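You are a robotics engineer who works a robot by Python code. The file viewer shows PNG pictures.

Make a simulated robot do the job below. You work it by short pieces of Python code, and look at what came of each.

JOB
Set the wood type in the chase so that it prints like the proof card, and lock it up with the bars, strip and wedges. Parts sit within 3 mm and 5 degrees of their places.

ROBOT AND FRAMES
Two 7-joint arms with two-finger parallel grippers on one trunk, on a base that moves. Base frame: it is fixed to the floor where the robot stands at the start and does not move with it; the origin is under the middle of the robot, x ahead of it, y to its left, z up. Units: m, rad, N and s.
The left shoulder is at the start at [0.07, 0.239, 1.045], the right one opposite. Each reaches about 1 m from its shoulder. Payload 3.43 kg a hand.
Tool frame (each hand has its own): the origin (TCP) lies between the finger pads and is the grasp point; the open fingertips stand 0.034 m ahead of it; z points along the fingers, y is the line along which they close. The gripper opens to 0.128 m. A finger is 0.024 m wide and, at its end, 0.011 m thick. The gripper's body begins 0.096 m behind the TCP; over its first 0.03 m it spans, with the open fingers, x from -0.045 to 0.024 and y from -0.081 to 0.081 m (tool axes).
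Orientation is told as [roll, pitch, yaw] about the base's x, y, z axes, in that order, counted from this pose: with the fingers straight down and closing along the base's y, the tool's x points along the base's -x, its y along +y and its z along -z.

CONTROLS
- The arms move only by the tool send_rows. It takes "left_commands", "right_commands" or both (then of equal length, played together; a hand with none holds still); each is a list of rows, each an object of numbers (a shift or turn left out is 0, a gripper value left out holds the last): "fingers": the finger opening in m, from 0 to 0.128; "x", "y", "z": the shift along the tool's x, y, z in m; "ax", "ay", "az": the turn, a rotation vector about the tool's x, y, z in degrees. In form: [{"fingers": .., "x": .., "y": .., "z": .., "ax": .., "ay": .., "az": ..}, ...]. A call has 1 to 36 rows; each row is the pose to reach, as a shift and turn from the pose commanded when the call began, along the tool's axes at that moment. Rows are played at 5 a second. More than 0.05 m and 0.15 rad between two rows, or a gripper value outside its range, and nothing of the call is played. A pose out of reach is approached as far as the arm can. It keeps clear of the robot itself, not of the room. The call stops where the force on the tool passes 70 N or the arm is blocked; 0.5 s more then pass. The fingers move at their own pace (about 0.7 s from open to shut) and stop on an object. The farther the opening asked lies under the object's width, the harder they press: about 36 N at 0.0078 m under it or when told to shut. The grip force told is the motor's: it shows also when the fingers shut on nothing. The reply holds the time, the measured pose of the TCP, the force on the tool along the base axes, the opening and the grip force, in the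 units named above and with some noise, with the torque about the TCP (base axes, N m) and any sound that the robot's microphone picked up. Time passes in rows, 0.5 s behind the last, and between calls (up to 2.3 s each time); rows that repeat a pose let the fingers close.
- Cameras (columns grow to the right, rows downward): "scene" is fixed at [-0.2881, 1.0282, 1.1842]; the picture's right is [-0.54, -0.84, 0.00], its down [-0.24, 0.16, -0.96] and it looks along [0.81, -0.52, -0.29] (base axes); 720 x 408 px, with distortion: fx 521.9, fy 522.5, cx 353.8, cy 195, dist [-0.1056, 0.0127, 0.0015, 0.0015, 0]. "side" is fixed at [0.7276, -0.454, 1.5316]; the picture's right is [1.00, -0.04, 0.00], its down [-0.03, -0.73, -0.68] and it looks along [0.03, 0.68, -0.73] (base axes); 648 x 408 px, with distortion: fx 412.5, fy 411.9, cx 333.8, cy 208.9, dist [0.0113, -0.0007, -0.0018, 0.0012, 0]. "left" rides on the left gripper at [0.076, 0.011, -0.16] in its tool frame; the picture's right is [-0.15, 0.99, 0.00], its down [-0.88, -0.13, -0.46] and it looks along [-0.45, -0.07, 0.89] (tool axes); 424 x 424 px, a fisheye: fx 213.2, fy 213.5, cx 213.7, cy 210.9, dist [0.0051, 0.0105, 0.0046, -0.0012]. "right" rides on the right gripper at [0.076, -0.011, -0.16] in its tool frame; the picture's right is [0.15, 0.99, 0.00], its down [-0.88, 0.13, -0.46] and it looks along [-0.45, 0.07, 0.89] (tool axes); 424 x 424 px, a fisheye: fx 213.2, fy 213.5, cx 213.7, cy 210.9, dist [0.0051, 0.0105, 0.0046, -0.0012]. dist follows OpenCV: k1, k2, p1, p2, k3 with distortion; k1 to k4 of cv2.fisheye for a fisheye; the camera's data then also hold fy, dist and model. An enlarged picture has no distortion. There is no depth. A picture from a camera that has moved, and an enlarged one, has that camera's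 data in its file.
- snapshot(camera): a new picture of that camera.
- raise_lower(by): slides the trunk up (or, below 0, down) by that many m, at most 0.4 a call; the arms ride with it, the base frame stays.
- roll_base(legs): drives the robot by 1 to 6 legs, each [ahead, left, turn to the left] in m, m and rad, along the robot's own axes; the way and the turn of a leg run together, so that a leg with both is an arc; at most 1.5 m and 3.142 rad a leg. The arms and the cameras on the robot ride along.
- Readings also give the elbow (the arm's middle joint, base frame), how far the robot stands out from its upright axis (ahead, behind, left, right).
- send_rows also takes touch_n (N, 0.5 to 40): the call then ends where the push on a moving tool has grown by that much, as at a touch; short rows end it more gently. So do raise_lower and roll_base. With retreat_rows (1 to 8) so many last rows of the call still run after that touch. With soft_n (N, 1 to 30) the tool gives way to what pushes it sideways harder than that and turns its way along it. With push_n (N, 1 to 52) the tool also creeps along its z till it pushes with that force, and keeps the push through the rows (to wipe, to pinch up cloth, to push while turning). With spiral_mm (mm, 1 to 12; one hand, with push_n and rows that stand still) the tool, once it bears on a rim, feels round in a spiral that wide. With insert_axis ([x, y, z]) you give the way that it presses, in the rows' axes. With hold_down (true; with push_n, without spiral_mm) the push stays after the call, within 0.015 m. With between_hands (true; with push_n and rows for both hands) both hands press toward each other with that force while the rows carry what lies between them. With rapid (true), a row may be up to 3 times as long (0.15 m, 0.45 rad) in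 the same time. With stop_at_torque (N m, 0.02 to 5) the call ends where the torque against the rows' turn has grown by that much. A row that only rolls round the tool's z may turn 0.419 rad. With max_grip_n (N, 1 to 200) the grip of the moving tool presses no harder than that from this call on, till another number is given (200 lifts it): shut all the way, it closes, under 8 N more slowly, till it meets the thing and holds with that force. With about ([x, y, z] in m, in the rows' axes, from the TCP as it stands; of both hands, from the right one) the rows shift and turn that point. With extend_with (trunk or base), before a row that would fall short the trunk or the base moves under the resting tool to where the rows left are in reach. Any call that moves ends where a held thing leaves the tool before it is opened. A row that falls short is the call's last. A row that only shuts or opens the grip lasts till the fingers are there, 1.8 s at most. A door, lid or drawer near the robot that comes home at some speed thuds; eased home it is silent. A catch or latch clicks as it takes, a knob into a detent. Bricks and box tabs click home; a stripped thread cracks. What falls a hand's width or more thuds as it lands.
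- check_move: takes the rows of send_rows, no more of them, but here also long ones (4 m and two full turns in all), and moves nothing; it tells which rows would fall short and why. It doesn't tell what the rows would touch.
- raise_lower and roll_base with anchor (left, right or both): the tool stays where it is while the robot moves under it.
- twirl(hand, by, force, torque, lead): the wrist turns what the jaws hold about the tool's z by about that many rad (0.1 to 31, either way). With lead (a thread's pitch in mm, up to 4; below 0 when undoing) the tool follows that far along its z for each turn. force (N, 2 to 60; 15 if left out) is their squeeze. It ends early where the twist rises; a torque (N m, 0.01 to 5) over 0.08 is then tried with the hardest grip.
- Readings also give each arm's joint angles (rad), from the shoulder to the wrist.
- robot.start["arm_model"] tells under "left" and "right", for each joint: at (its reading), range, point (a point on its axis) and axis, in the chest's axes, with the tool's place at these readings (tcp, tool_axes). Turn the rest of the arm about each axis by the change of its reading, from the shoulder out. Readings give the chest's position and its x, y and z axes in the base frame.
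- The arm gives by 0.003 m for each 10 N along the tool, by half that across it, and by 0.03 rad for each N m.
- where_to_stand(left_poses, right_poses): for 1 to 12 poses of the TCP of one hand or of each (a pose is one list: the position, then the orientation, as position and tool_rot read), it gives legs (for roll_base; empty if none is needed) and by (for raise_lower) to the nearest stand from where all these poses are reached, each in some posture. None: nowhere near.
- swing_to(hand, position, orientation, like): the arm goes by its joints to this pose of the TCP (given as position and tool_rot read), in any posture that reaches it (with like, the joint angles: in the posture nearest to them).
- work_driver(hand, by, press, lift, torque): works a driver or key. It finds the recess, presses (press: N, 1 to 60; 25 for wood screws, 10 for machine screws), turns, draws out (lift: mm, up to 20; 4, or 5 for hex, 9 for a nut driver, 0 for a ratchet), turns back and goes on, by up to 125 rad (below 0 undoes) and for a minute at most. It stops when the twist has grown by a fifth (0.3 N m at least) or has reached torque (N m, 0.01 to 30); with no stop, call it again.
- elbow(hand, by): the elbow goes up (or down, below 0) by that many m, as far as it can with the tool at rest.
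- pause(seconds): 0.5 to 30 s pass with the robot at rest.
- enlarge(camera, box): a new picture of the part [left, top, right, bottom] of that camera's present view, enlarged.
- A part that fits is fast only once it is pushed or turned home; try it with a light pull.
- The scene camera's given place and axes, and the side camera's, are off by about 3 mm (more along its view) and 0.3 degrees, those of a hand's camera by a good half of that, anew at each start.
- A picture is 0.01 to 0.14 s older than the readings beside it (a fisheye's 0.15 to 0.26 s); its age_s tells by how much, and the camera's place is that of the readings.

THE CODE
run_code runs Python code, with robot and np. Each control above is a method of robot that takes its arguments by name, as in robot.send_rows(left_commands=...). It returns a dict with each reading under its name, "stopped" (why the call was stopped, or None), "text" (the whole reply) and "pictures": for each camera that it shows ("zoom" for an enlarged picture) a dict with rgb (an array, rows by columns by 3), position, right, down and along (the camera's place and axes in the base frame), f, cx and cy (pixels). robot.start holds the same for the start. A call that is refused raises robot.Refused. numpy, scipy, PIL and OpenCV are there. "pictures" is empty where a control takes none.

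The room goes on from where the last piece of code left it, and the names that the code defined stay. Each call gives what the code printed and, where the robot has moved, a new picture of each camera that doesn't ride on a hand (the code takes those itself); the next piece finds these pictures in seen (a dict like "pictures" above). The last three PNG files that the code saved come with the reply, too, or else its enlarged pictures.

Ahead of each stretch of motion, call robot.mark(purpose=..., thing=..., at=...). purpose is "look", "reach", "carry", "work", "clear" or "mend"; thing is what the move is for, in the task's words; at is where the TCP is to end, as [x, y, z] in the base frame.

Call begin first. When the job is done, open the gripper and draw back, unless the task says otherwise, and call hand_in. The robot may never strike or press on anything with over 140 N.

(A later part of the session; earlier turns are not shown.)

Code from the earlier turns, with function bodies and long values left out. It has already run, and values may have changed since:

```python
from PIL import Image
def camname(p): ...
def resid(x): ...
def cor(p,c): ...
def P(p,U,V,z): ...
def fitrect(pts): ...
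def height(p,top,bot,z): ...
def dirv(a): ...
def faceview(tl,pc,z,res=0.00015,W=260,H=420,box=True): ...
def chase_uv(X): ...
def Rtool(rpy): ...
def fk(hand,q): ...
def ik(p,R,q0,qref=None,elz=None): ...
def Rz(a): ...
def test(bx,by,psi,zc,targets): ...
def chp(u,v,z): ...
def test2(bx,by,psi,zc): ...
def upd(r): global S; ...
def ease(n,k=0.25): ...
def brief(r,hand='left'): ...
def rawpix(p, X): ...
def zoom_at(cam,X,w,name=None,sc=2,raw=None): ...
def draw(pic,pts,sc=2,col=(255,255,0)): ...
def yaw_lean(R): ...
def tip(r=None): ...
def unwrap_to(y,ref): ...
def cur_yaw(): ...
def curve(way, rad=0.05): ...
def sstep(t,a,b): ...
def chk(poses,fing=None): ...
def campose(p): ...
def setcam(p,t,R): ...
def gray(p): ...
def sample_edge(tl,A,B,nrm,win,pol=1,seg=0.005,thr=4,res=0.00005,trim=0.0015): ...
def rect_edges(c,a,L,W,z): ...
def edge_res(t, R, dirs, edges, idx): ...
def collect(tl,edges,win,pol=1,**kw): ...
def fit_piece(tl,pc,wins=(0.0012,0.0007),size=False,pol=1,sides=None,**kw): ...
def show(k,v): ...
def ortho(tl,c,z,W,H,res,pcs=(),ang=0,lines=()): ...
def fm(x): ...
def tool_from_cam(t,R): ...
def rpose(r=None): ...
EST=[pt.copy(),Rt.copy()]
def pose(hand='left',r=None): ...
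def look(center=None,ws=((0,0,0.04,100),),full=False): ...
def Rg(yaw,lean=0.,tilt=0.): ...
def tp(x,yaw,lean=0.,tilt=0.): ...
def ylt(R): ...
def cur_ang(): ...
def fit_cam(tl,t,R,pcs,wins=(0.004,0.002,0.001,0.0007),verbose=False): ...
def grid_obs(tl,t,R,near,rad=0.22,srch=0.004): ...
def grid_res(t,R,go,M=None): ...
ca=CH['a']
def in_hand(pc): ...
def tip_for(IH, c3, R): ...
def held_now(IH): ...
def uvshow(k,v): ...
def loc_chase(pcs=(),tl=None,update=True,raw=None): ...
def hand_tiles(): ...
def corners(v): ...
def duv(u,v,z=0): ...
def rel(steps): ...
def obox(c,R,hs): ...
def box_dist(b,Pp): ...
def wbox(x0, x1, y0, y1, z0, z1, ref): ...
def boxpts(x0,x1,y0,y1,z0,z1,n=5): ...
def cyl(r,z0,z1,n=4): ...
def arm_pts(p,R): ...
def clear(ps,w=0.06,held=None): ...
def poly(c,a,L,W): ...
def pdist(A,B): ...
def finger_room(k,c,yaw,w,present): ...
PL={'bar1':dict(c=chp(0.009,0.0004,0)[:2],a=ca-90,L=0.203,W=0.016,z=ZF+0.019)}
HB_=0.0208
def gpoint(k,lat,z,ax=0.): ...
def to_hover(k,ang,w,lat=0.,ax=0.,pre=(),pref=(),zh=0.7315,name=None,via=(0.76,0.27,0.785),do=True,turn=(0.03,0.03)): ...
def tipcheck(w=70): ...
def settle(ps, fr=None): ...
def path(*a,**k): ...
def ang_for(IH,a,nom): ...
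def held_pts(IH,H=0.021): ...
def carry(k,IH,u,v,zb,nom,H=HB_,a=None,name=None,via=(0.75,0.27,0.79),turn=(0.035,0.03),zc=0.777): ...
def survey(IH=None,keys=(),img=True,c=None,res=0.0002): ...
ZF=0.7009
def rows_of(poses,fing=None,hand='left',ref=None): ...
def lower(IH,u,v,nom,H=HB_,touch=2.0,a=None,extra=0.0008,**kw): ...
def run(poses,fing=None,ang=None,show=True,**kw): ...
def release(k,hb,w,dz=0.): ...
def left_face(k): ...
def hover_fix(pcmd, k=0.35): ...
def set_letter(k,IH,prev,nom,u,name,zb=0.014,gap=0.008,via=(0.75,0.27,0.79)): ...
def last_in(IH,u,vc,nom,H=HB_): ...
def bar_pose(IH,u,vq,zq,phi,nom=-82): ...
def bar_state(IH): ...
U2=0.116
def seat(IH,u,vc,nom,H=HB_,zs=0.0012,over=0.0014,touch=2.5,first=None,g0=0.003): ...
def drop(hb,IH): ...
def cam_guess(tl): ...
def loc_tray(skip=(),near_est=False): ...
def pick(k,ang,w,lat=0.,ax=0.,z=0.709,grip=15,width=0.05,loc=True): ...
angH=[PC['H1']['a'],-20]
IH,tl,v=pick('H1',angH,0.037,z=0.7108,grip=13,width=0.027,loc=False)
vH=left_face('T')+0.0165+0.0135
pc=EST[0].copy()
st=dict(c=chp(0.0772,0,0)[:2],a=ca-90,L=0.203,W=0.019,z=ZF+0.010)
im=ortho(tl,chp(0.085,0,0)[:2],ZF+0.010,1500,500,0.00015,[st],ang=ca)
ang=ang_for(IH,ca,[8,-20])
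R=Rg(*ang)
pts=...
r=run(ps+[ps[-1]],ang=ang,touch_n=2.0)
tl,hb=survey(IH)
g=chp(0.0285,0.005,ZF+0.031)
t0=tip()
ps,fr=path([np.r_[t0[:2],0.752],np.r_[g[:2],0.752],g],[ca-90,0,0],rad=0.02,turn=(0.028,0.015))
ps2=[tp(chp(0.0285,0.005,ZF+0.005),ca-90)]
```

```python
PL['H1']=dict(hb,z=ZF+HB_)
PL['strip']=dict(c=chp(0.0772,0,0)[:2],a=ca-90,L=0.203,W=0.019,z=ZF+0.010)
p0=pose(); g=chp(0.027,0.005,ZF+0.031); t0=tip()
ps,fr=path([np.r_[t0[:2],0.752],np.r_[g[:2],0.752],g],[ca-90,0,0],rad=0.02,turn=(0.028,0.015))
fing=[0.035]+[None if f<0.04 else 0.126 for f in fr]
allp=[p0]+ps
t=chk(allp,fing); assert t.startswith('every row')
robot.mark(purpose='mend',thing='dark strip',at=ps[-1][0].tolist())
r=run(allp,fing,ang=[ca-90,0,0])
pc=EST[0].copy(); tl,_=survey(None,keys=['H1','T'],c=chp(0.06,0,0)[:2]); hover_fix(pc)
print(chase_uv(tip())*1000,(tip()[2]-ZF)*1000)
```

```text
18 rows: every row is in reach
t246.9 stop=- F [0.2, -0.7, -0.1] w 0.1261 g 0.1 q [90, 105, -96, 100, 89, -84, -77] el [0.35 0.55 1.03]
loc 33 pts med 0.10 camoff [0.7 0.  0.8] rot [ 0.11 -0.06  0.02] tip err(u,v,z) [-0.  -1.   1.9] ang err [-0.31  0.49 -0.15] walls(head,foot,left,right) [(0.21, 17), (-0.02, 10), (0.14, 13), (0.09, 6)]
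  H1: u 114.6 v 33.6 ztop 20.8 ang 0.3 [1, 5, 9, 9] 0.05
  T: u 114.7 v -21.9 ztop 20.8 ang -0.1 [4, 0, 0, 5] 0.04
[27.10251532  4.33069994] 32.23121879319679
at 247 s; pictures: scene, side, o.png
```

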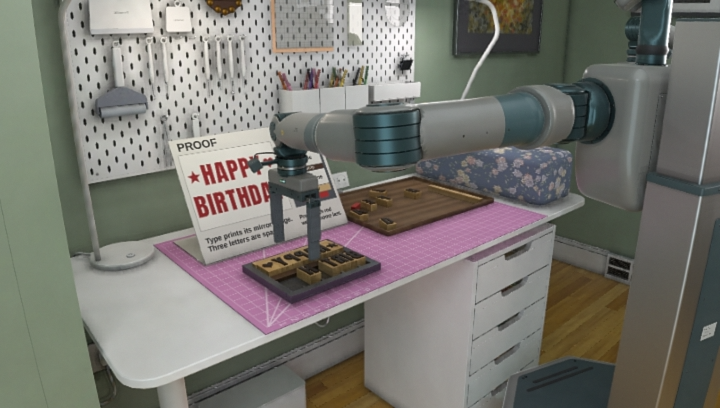

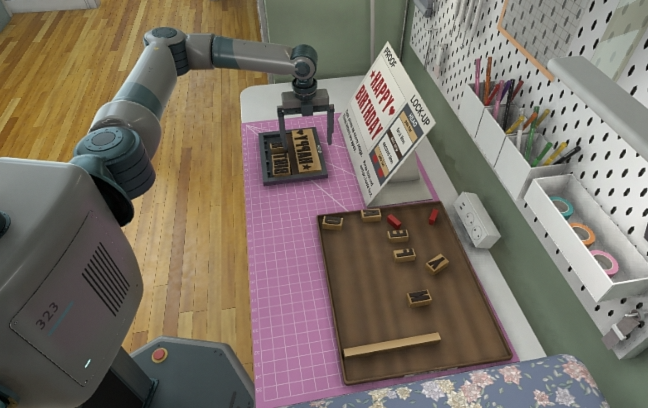

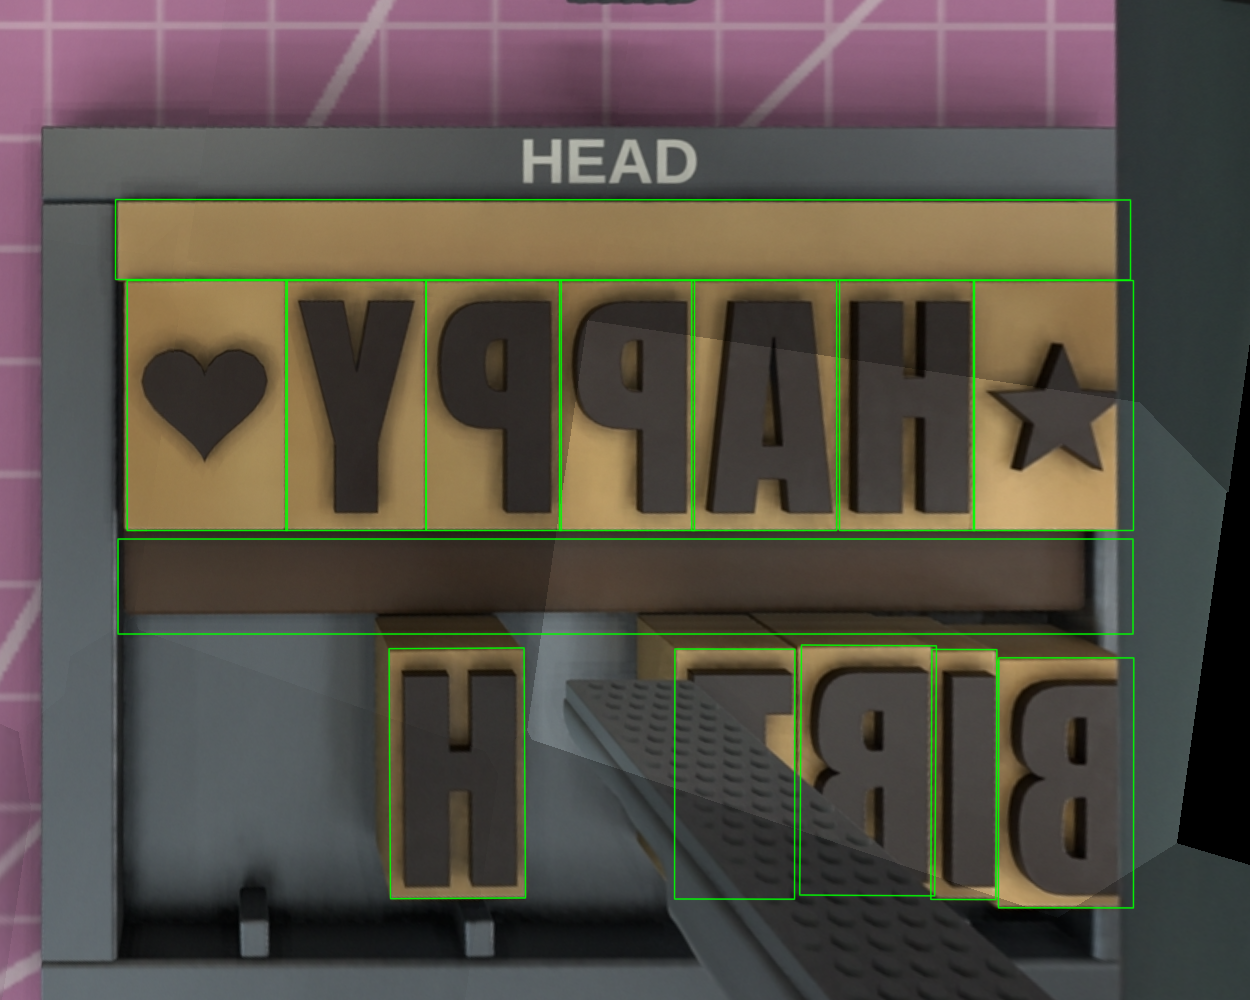

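```python
g=chp(0.027,0.0051,ZF+0.005); t0=tip(); ang=[ca-90,0,0]
pts=[np.r_[g[:2],t0[2]-0.002]]+[np.r_[g[:2],t0[2]-0.002+(g[2]-t0[2]+0.002)*s] for s in ease(5)]
ps=[tp(q,*ang) for q in pts]
robot.mark(purpose='mend',thing='dark strip',at=ps[-1][0].tolist())
r=run(ps+[ps[-1]],ang=ang,touch_n=2.5)
tl,_=survey(None,c=chp(0.06,0,0)[:2])
print(chase_uv(tip())*1000,(tip()[2]-ZF)*1000, cur_ang())
zoom_at('side',chp(0.08,0.0,ZF+0.01),110,'z2.png',sc=2)
```

```text
t248.8 stop=- F [0.0, -0.1, -0.7] w 0.1261 g 0.0 q [88, 105, -99, 100, 88, -79, -77] el [0.35 0.55 1.04]
loc 28 pts med 0.11 camoff [ 1.5 -1.2  1.1] rot [ 0.16 -0.06  0.06] tip err(u,v,z) [-0.  -0.3 -0.1] ang err [ 0.28 -0.28 -0.12] walls(head,foot,left,right) [(0.24, 16), (-0.09, 10), (0.14, 13), None]
[26.98353384  4.82558407] 4.878652013285079 [-82.16808387  -0.23938999  -0.3166043 ]
at 249 s; pictures: scene, side, o.png, z2.png
```

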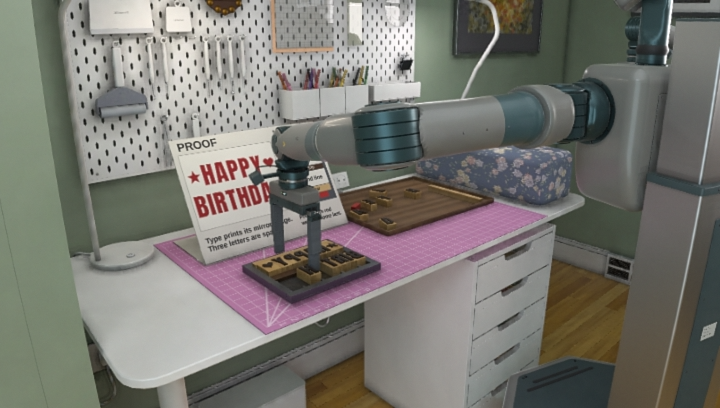

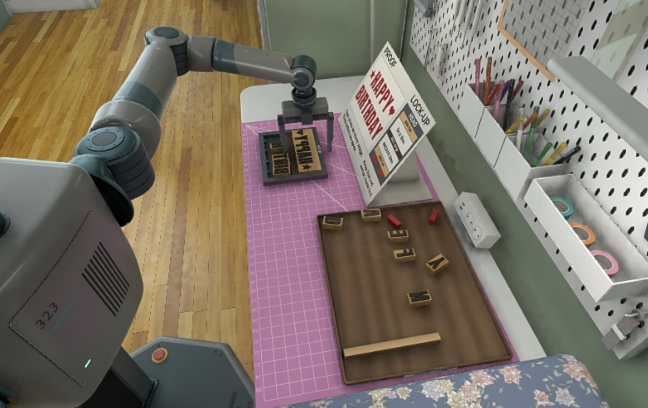

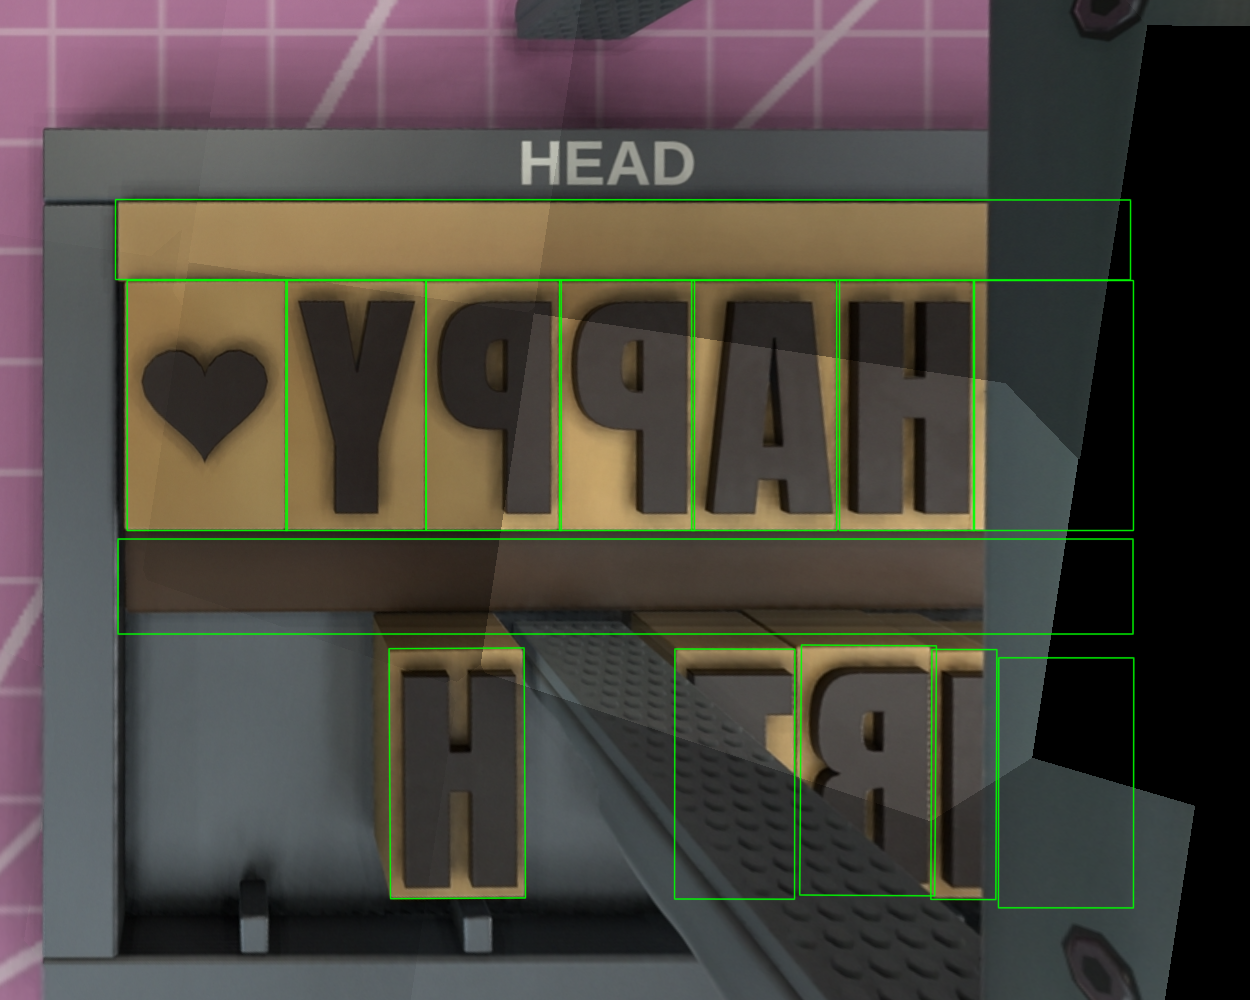

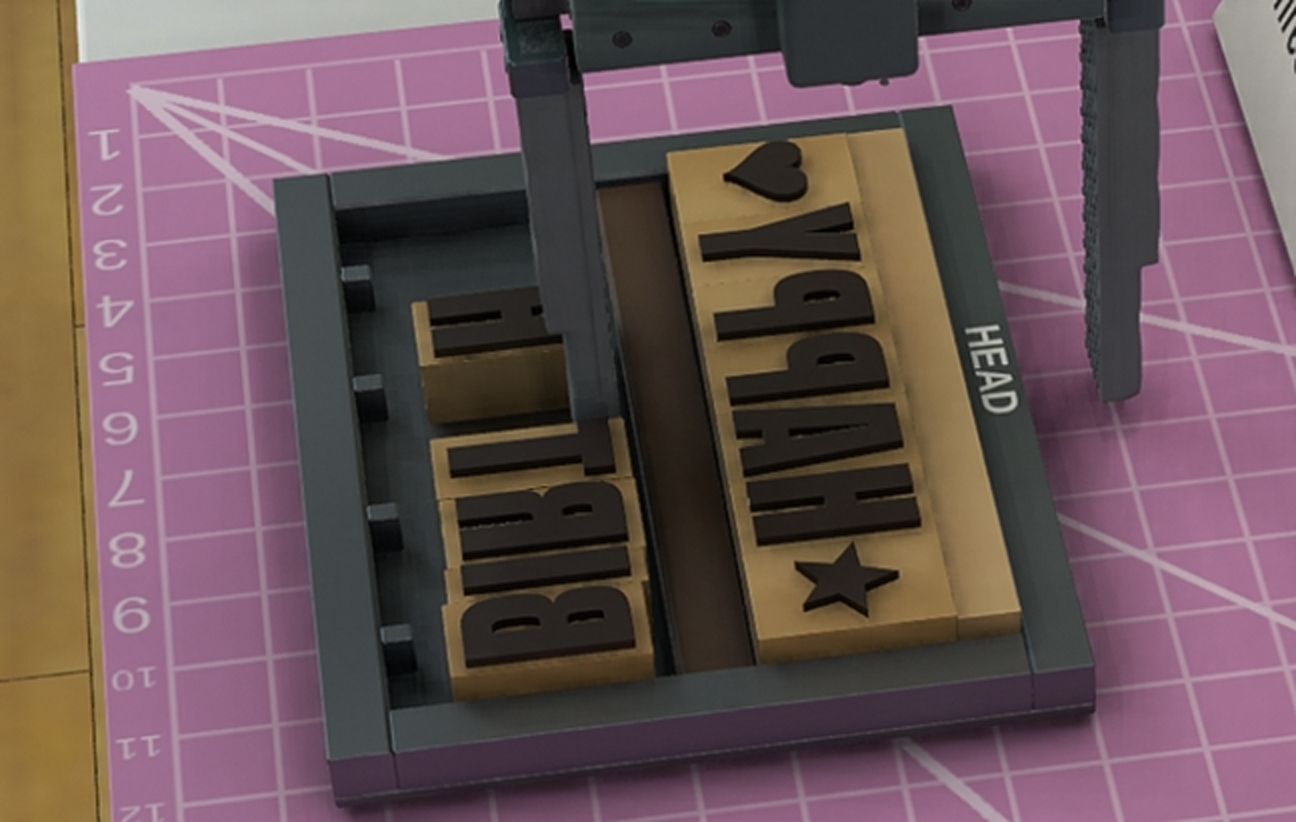

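```python
p=pose()
r=run([p],0.097,max_grip_n=1.5)
print(r['text'])
tl,_=survey(None,img=False)
print(chase_uv(tip())*1000,(tip()[2]-ZF)*1000, 'pad u',chase_uv(tip())[0]*1000+r['left_grip_width']*500)
zoom_at('scene',chp(0.08,0.04,ZF+0.01),120,'z1.png',sc=2)
Image.fromarray(ortho(tl,chp(0.08,0.02,0)[:2],ZF+0.010,1300,600,0.00015,[],ang=ca)).save('o.png')
```

```text
t253.9 stop=- F [-3.61, -0.09, -0.57] w 0.1108 g 2.2 q [88, 105, -99, 100, 88, -79, -77] el [0.35 0.55 1.04]
t: 253.9
left_position: [0.6866, 0.5576, 0.7346]
left_tool_rot: [-0.003, 0.005, -1.433]
left_wrist_force: [-4.4, -0.1, -1.2]
left_mean force: [-3.61, -0.09, -0.57]
left_torque: [-0.01, 0.09, -0.02]
left_grip_width: 0.1108
left_finger_force: 2.2
left_joint angles: [1.536, 1.826, -1.73, 1.749, 1.541, -1.382, -1.339]
left_elbow: [0.3536, 0.5516, 1.0369]
right_position: [0.5156, -0.4508, 0.983]
right_tool_rot: [0.0, 0.004, -0.168]
right_wrist_force: [-0.3, -0.6, -0.5]
right_mean force: [-0.16, 0.02, 0.03]
right_torque: [-0.02, 0.0, 0.04]
right_grip_width: 0.1279
right_finger_force: 0.1
right_joint angles: [1.977, 1.164, -1.314, 2.503, -0.951, 1.794, -1.709]
right_elbow: [0.3945, -0.7531, 1.1256]
left joints allow a turn about the tool's z of: [1.571, -4.363]
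trunk travel left (down, up): [-0.521, 0.419]
robot x, y, heading: [0.2493, -0.1037, -0.169]
stands out: [0.394, 0.299, 0.818, 0.69]
chest position: [0.252, -0.1015, 1.0394]
chest axes: [[0.986, -0.1667, -0.0014], [0.1667, 0.986, -0.0009], [0.0015, 0.0006, 1.0]]
loc 26 pts med 0.11 camoff [ 1.3 -1.7  0. ] rot [ 0.21 -0.1   0.03] tip err(u,v,z) [ 2.4  0.1 -2.6] ang err [0.04 0.36 0.04] walls(head,foot,left,right) [(0.26, 15), (-0.08, 12), (0.15, 13), (0.01, 1)]
[29.40522237  4.95790684] 2.2348989656253426 pad u 84.8052223704796
at 257 s; pictures: scene, side, z1.png, o.png
```

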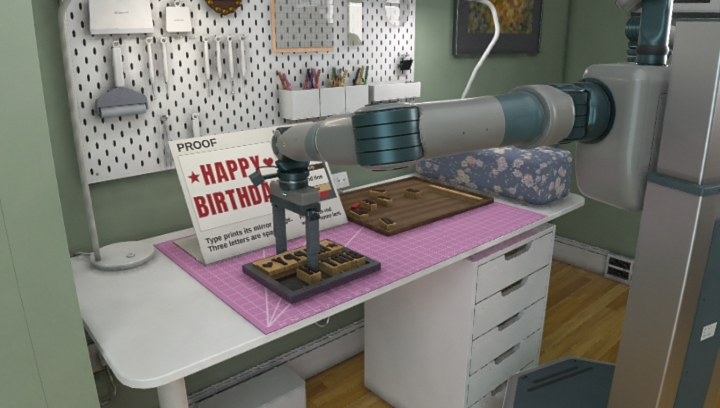

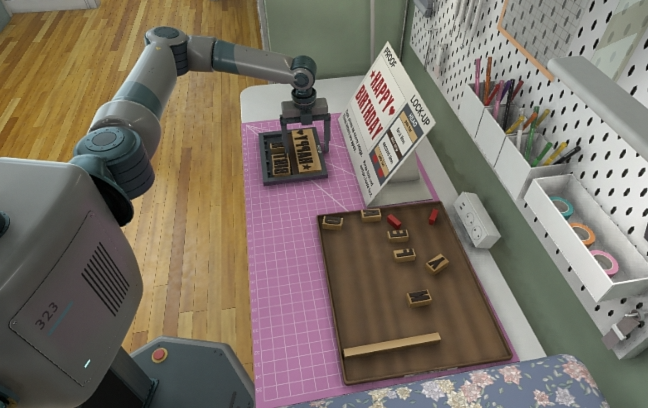

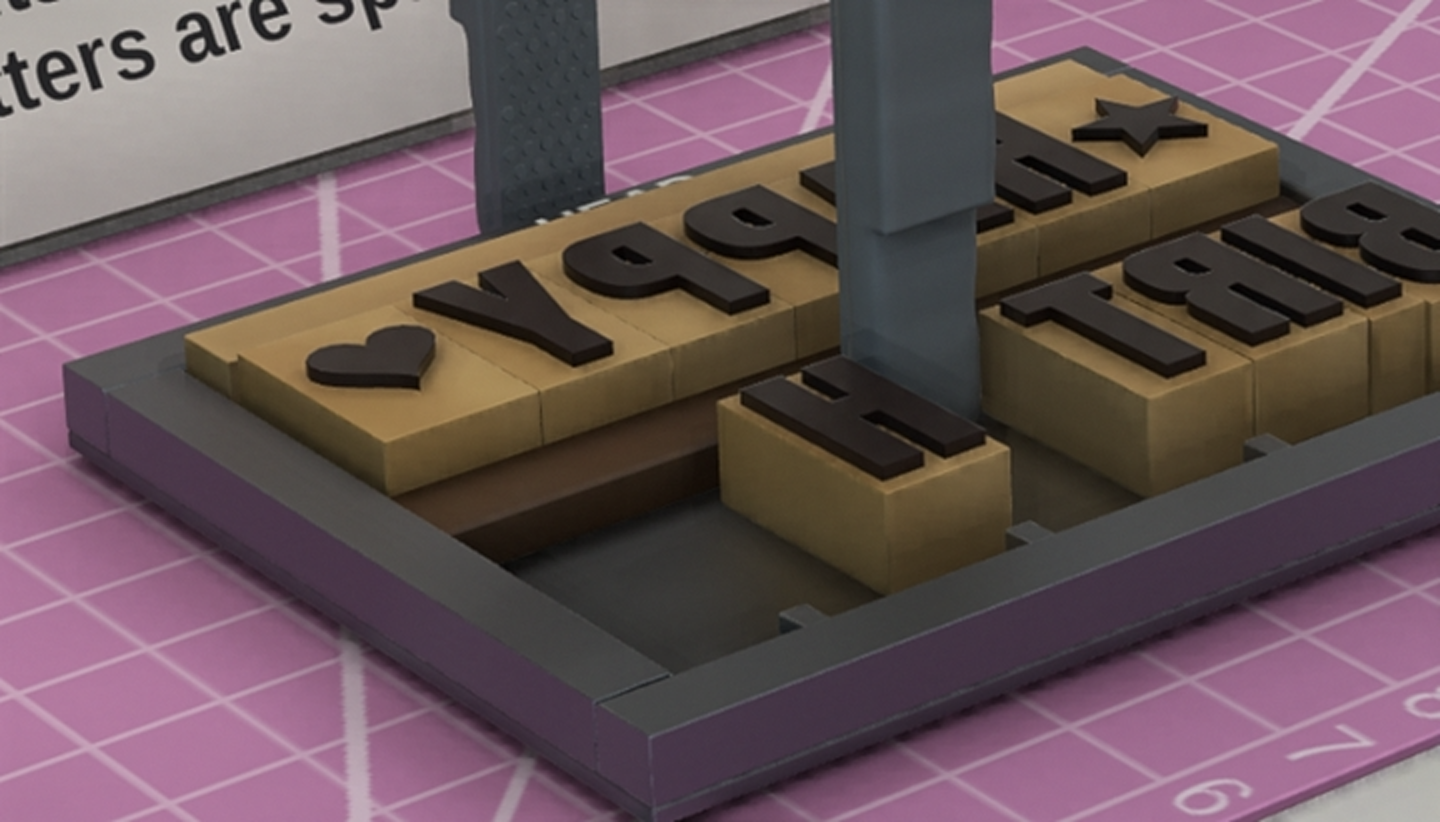

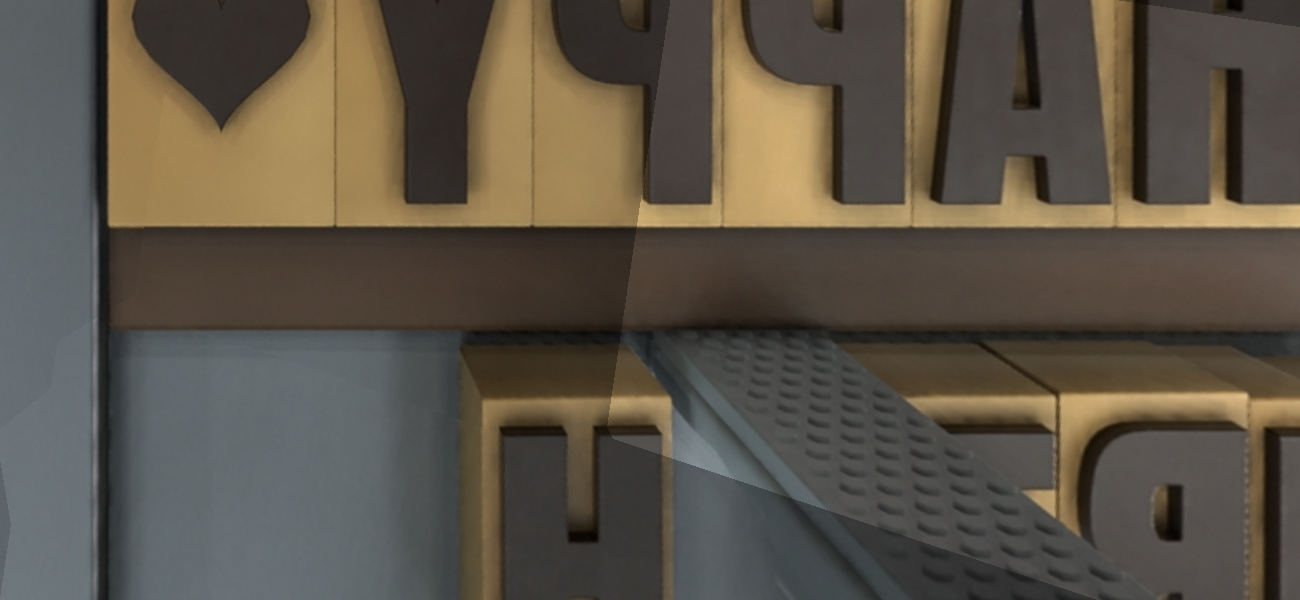

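```python
robot.mark(purpose='mend',thing='dark strip',at=(pose()[0]+[0,0,0.02]).tolist())
ps=rel([(0,0,1.5),(0,0,3.5),(0,0,5.5),(0,0,7.2),(0,0,8),(0,0,8)])
r=run(ps,0.097)
tl,_=survey(None,img=False)
print(chase_uv(tip())*1000,(tip()[2]-ZF)*1000, 'pad u',chase_uv(tip())[0]*1000+r['left_grip_width']*500)
zoom_at('scene',chp(0.08,0.04,ZF+0.01),120,'z1.png',sc=2)
zoom_at('side',chp(0.08,0.0,ZF+0.01),110,'z2.png',sc=2)
Image.fromarray(ortho(tl,chp(0.08,0.02,0)[:2],ZF+0.010,1300,600,0.00015,[],ang=ca)).save('o.png')
```

```text
t258.7 stop=- F [-4.9, -2.5, -1.0] w 0.1109 g 2.4 q [88, 105, -98, 100, 89, -80, -77] el [0.35 0.55 1.04]
loc 28 pts med 0.18 camoff [-1.8 -1.7  0.2] rot [ 0.09 -0.5  -0.14] tip err(u,v,z) [0.8 0.3 0.1] ang err [-0.22 -0.37  0.01] walls(head,foot,left,right) [(0.4, 16), (-0.05, 11), (0.27, 12), None]
[30.22393817  5.26672872] 10.34992354393982 pad u 85.67393817154903
at 263 s; pictures: scene, side, z1.png, z2.png, o.png
```

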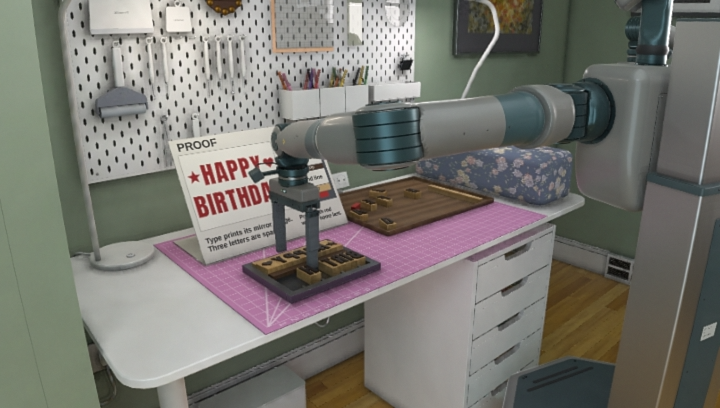

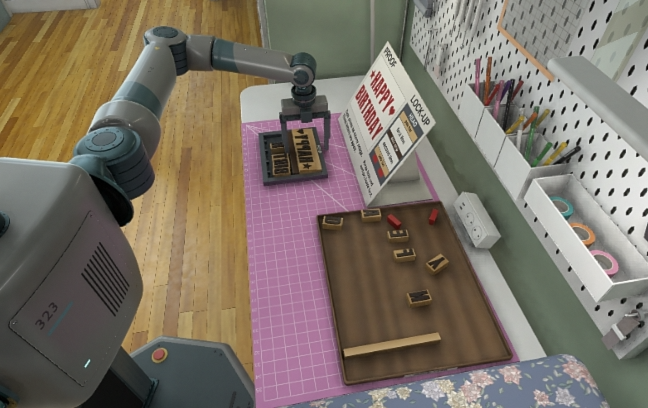

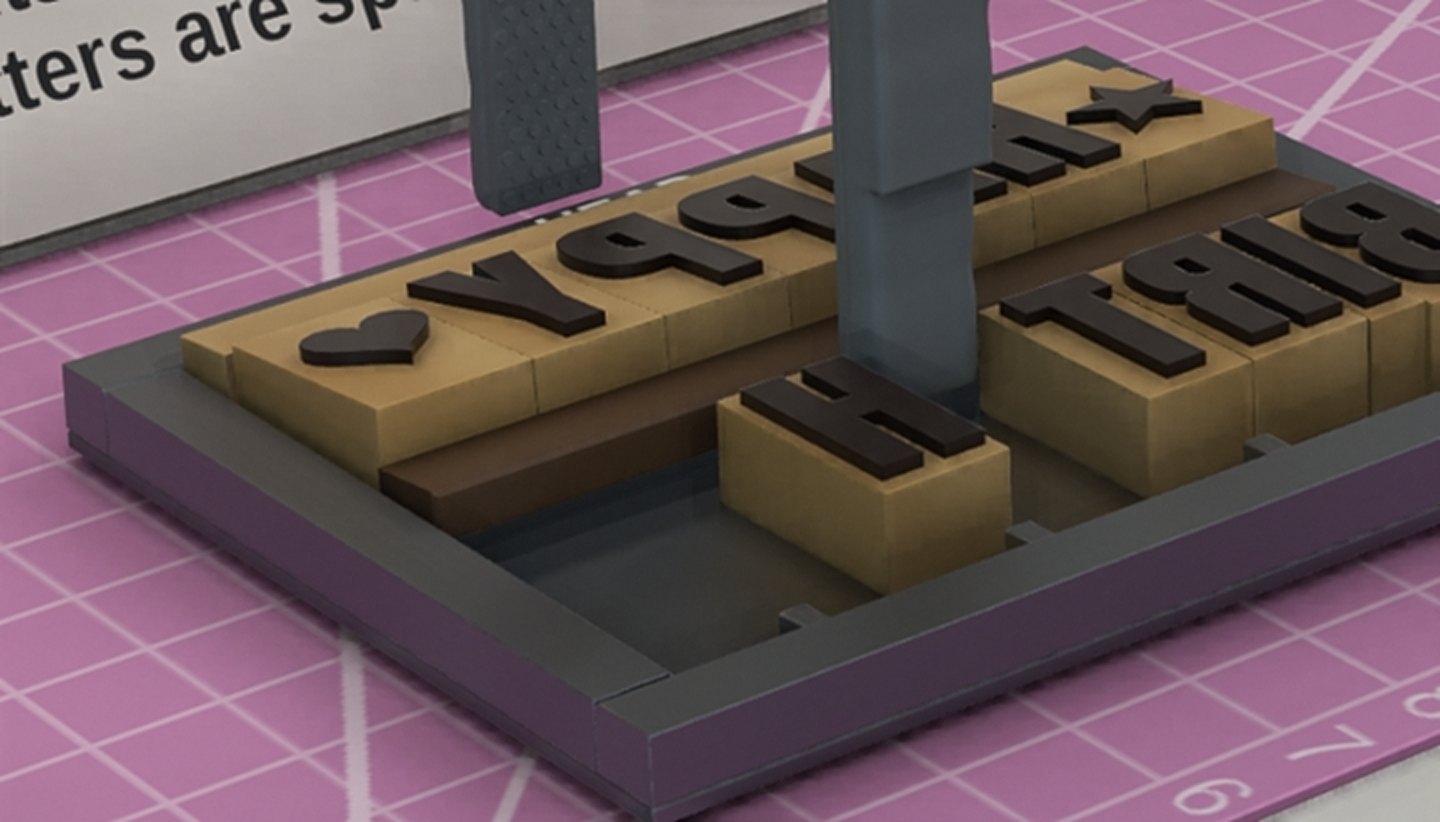

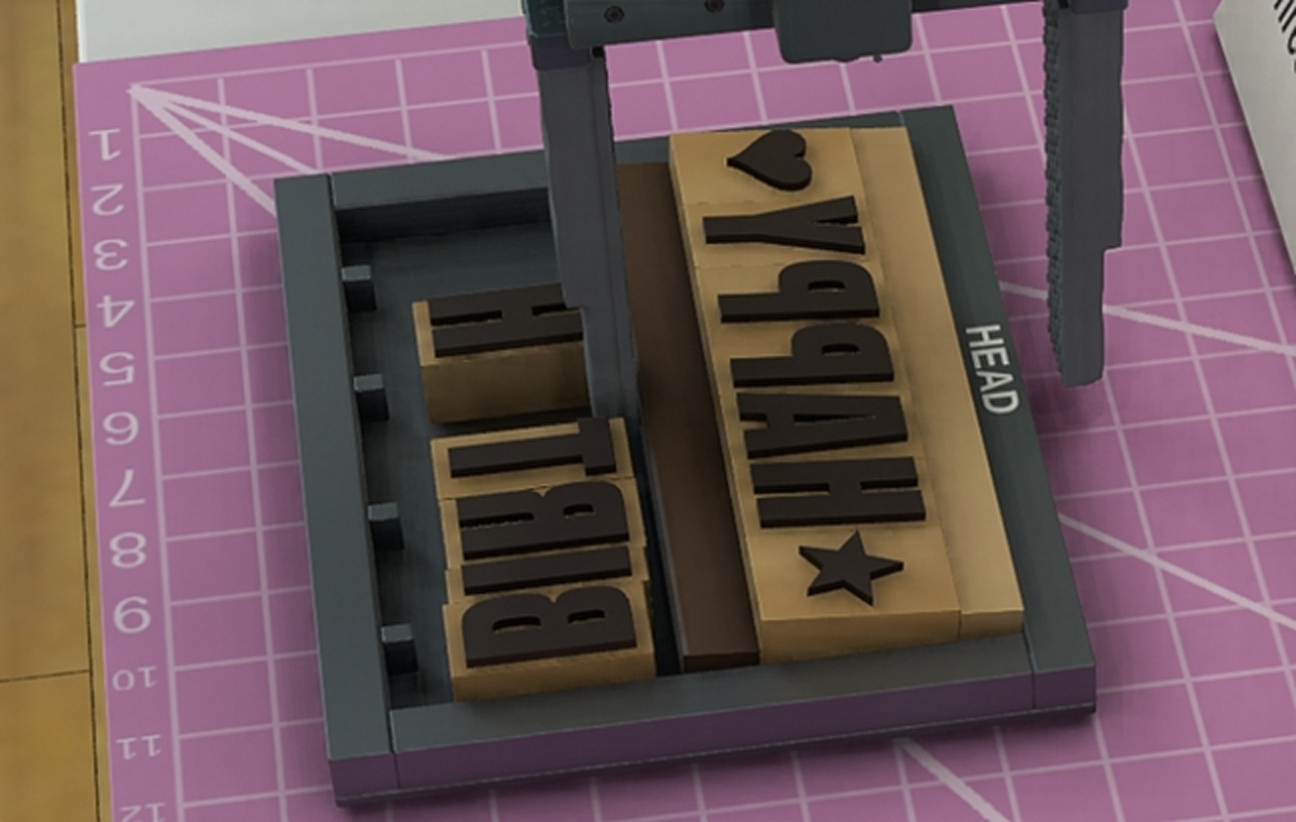

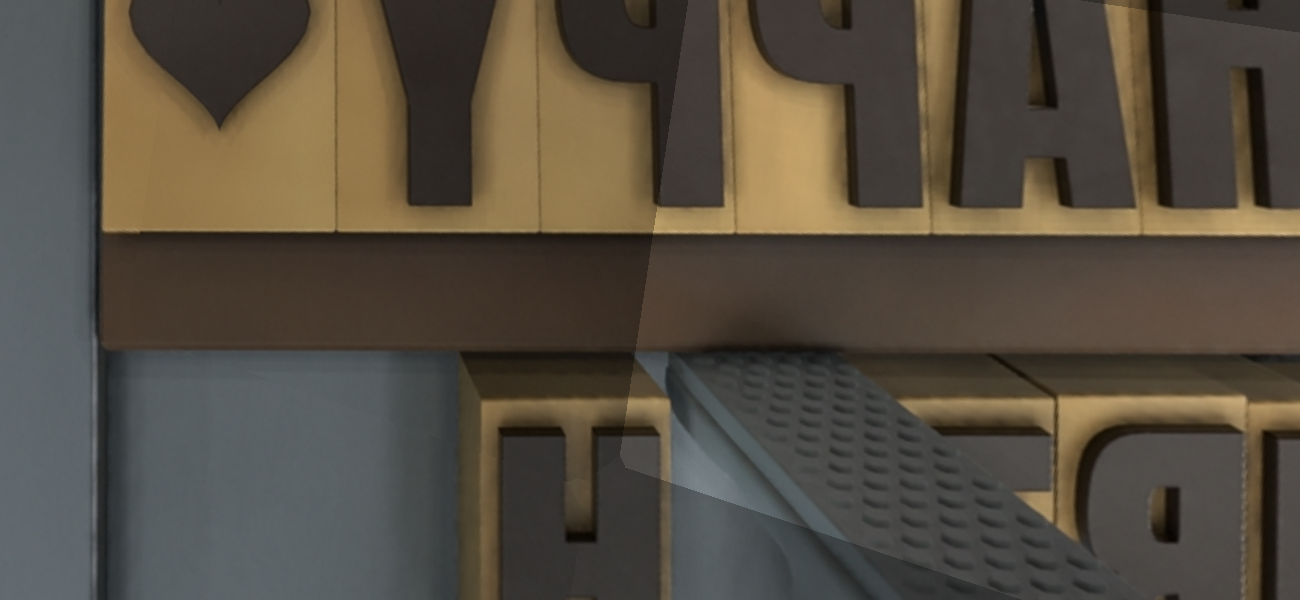

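```python
robot.mark(purpose='mend',thing='dark strip',at=(pose()[0]-[0,0,0.005]).tolist())
ps=rel([(0,0,-1.5),(0,0,-4),(0,0,-6.2),(0,0,-7.3),(0,0,-7.3),(0,0,-7.3),(0,0,-6),(0,0,-4.8),(0,0,-4.6),(0,0,-4.6)])
r=run(ps,[None]*4+[0.119]*6)
tl,_=survey(None,img=False)
print(chase_uv(tip())*1000,(tip()[2]-ZF)*1000, 'pad u',chase_uv(tip())[0]*1000+r['left_grip_width']*500, r['left_position'])
for k in ['bar1','heart','Y1','P2','P1','A2','H2']: uvshow(k,fit_piece(tl,PL[k],wins=(0.002,0.001,0.0007)))
zoom_at('scene',chp(0.08,0.04,ZF+0.01),120,'z1.png',sc=2)
zoom_at('side',chp(0.08,0.0,ZF+0.01),110,'z2.png',sc=2)
Image.fromarray(ortho(tl,chp(0.08,0.02,0)[:2],ZF+0.010,1300,600,0.00015,[],ang=ca)).save('o.png')
```

```text
t265.1 stop=- F [0.6, -0.2, 0.2] w 0.1188 g 0.1 q [89, 105, -99, 100, 89, -80, -77] el [0.35 0.55 1.04]
loc 28 pts med 0.13 camoff [ 0.1 -1.2 -1.2] rot [ 0.07 -0.19  0.04] tip err(u,v,z) [-3.1 -0.1  0.8] ang err [-0.16 -0.02 -0.05] walls(head,foot,left,right) [(0.21, 16), (-0.03, 14), (0.22, 13), None]
[27.15440211  5.15956536] 6.550972434148594 pad u 86.55440210670855 [0.6887, 0.5588, 0.7391]
bar1: u 8.1 v 0.4 ztop 19.0 ang -90.3 [0, 3, 16, 13] 0.32
heart: u 41.1 v 84.6 ztop 20.8 ang -0.1 [3, 6, 9, 9] 0.07
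Y1: u 41.1 v 54.7 ztop 20.8 ang -0.1 [0, 5, 0, 9] 0.18
P2: u 41.0 v 26.6 ztop 20.8 ang -0.1 [0, 5, 8, 0] 0.02
P1: u 41.4 v 0.5 ztop 20.8 ang -0.1 [5, 0, 0, 9] 0.03
A2: u 41.3 v -26.9 ztop 20.8 ang -0.9 [3, 3, 5, 4] 0.22
H2: u 41.3 v -55.0 ztop 20.8 ang -1.0 [3, 4, 1, 0] 0.2
at 265 s; pictures: scene, side, z1.png, z2.png, o.png
```

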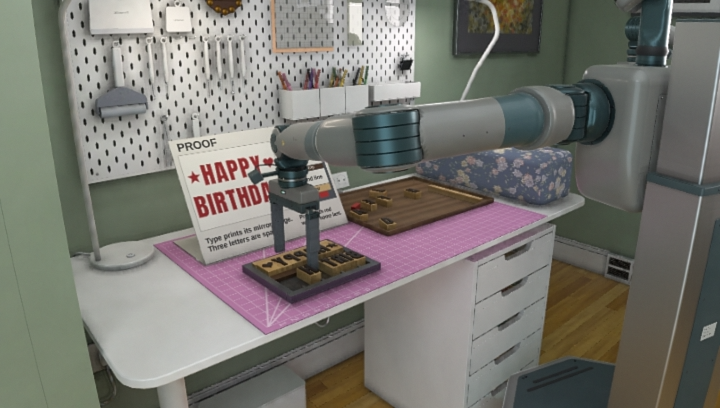

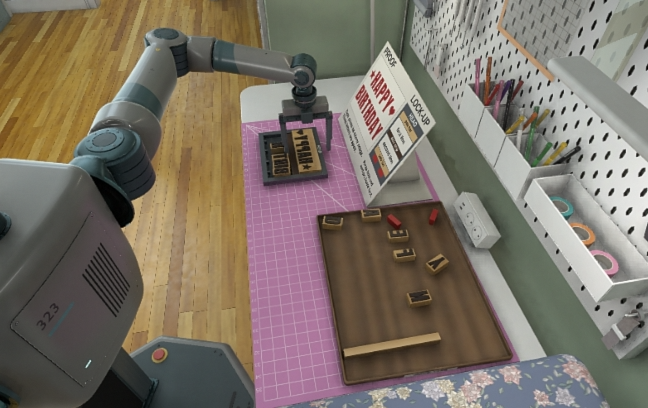

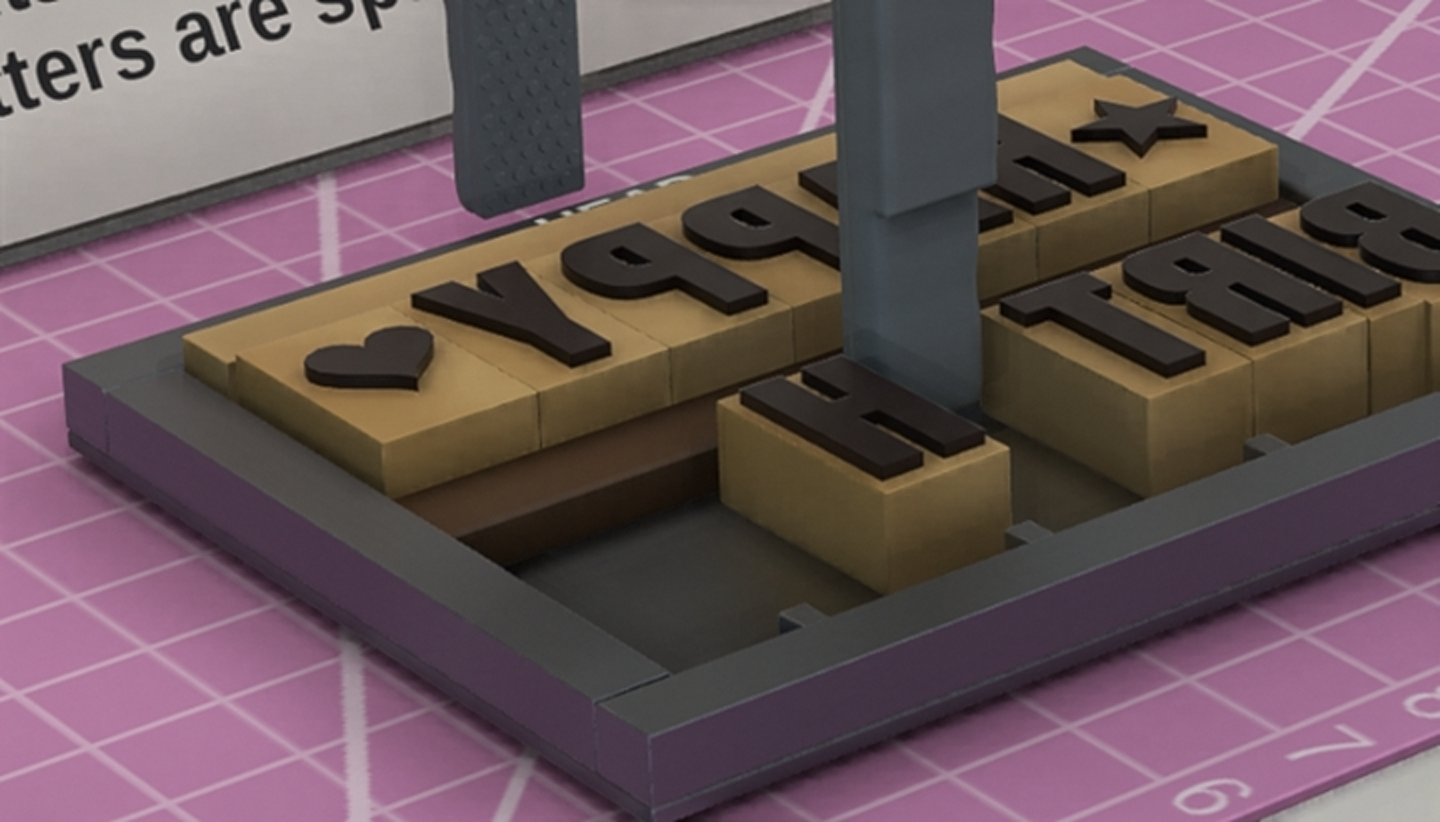

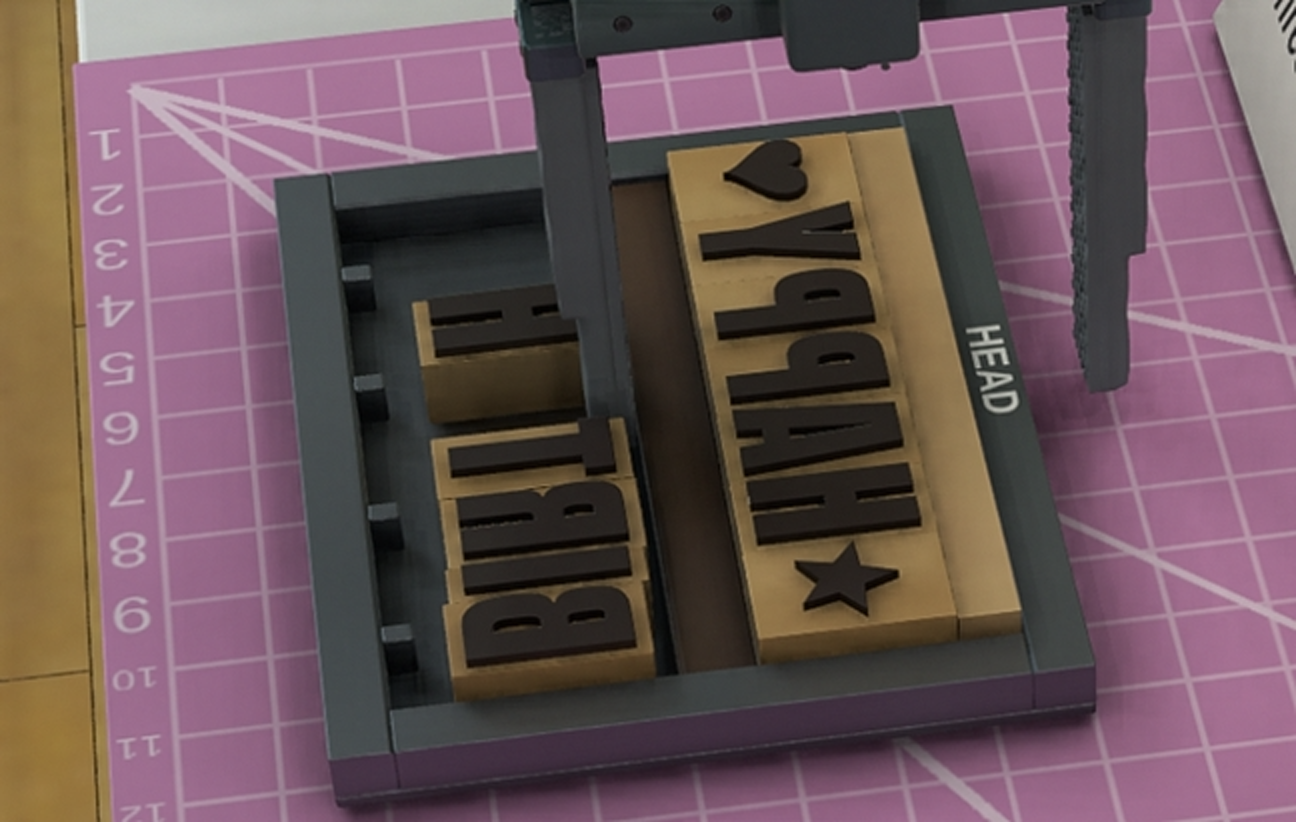

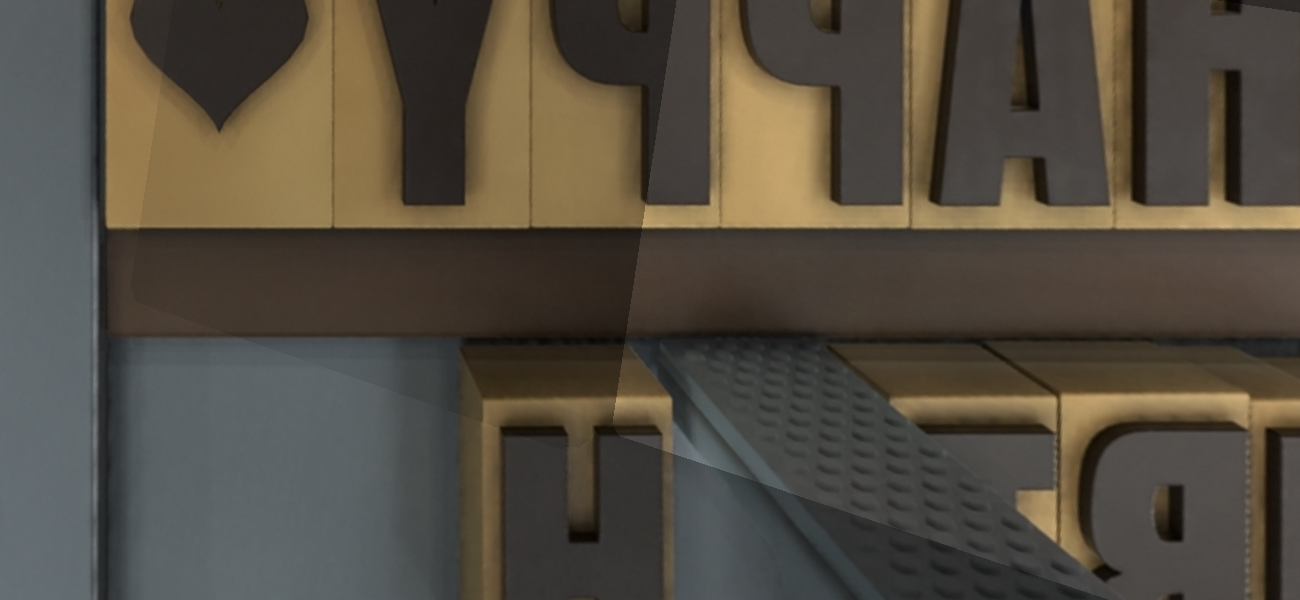

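```python
robot.mark(purpose='mend',thing='dark strip',at=(pose()[0]+[0,0,0.016]).tolist())
r=run([pose()],0.097,max_grip_n=1.0)
tl,_=survey(None,img=False)
h=(tip()[2]-ZF)*1000
print(chase_uv(tip())*1000,h, 'pad u',chase_uv(tip())[0]*1000+r['left_grip_width']*500, r['left_position'])
if 4.8<h<8.2:
    r=run(rel([(0,0,1.2),(0,0,2.8),(0,0,4.2),(0,0,5),(0,0,5)]),0.097)
    tl,_=survey(None,img=False)
    print(chase_uv(tip())*1000,(tip()[2]-ZF)*1000, 'pad u',chase_uv(tip())[0]*1000+r['left_grip_width']*500, r['left_position'])
zoom_at('scene',chp(0.08,0.04,ZF+0.01),120,'z1.png',sc=2)
zoom_at('side',chp(0.08,0.0,ZF+0.01),110,'z2.png',sc=2)
```

```text
t270.3 stop=- F [-2.89, 0.16, 0.15] w 0.1121 g 1.2 q [89, 105, -99, 100, 88, -80, -77] el [0.35 0.55 1.03]
loc 27 pts med 0.12 camoff [ 0.4 -3.1 -0.9] rot [ 0.27 -0.13 -0.01] tip err(u,v,z) [1.5 0.1 0.2] ang err [0.32 0.21 0.  ] walls(head,foot,left,right) [(0.26, 16), (-0.08, 13), (0.17, 12), None]
[28.66770567  5.28732306] 6.735453880617137 pad u 84.71770566879607 [0.6874, 0.5579, 0.7394]
t274.7 stop=- F [-2.8, -0.3, -0.2] w 0.1123 g 1.2 q [89, 105, -98, 100, 88, -81, -77] el [0.35 0.55 1.03]
loc 28 pts med 0.13 camoff [ 0.3 -0.8 -1. ] rot [ 0.07 -0.35  0.03] tip err(u,v,z) [ 0.4 -0.2 -0.1] ang err [-0.18 -0.2   0.02] walls(head,foot,left,right) [(0.21, 16), (-0.17, 11), (0.22, 12), None]
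[29.07945457  5.08327626] 11.637935925414622 pad u 85.22945457024397 [0.6869, 0.5578, 0.7438]
at 278 s; pictures: scene, side, z1.png, z2.png
```

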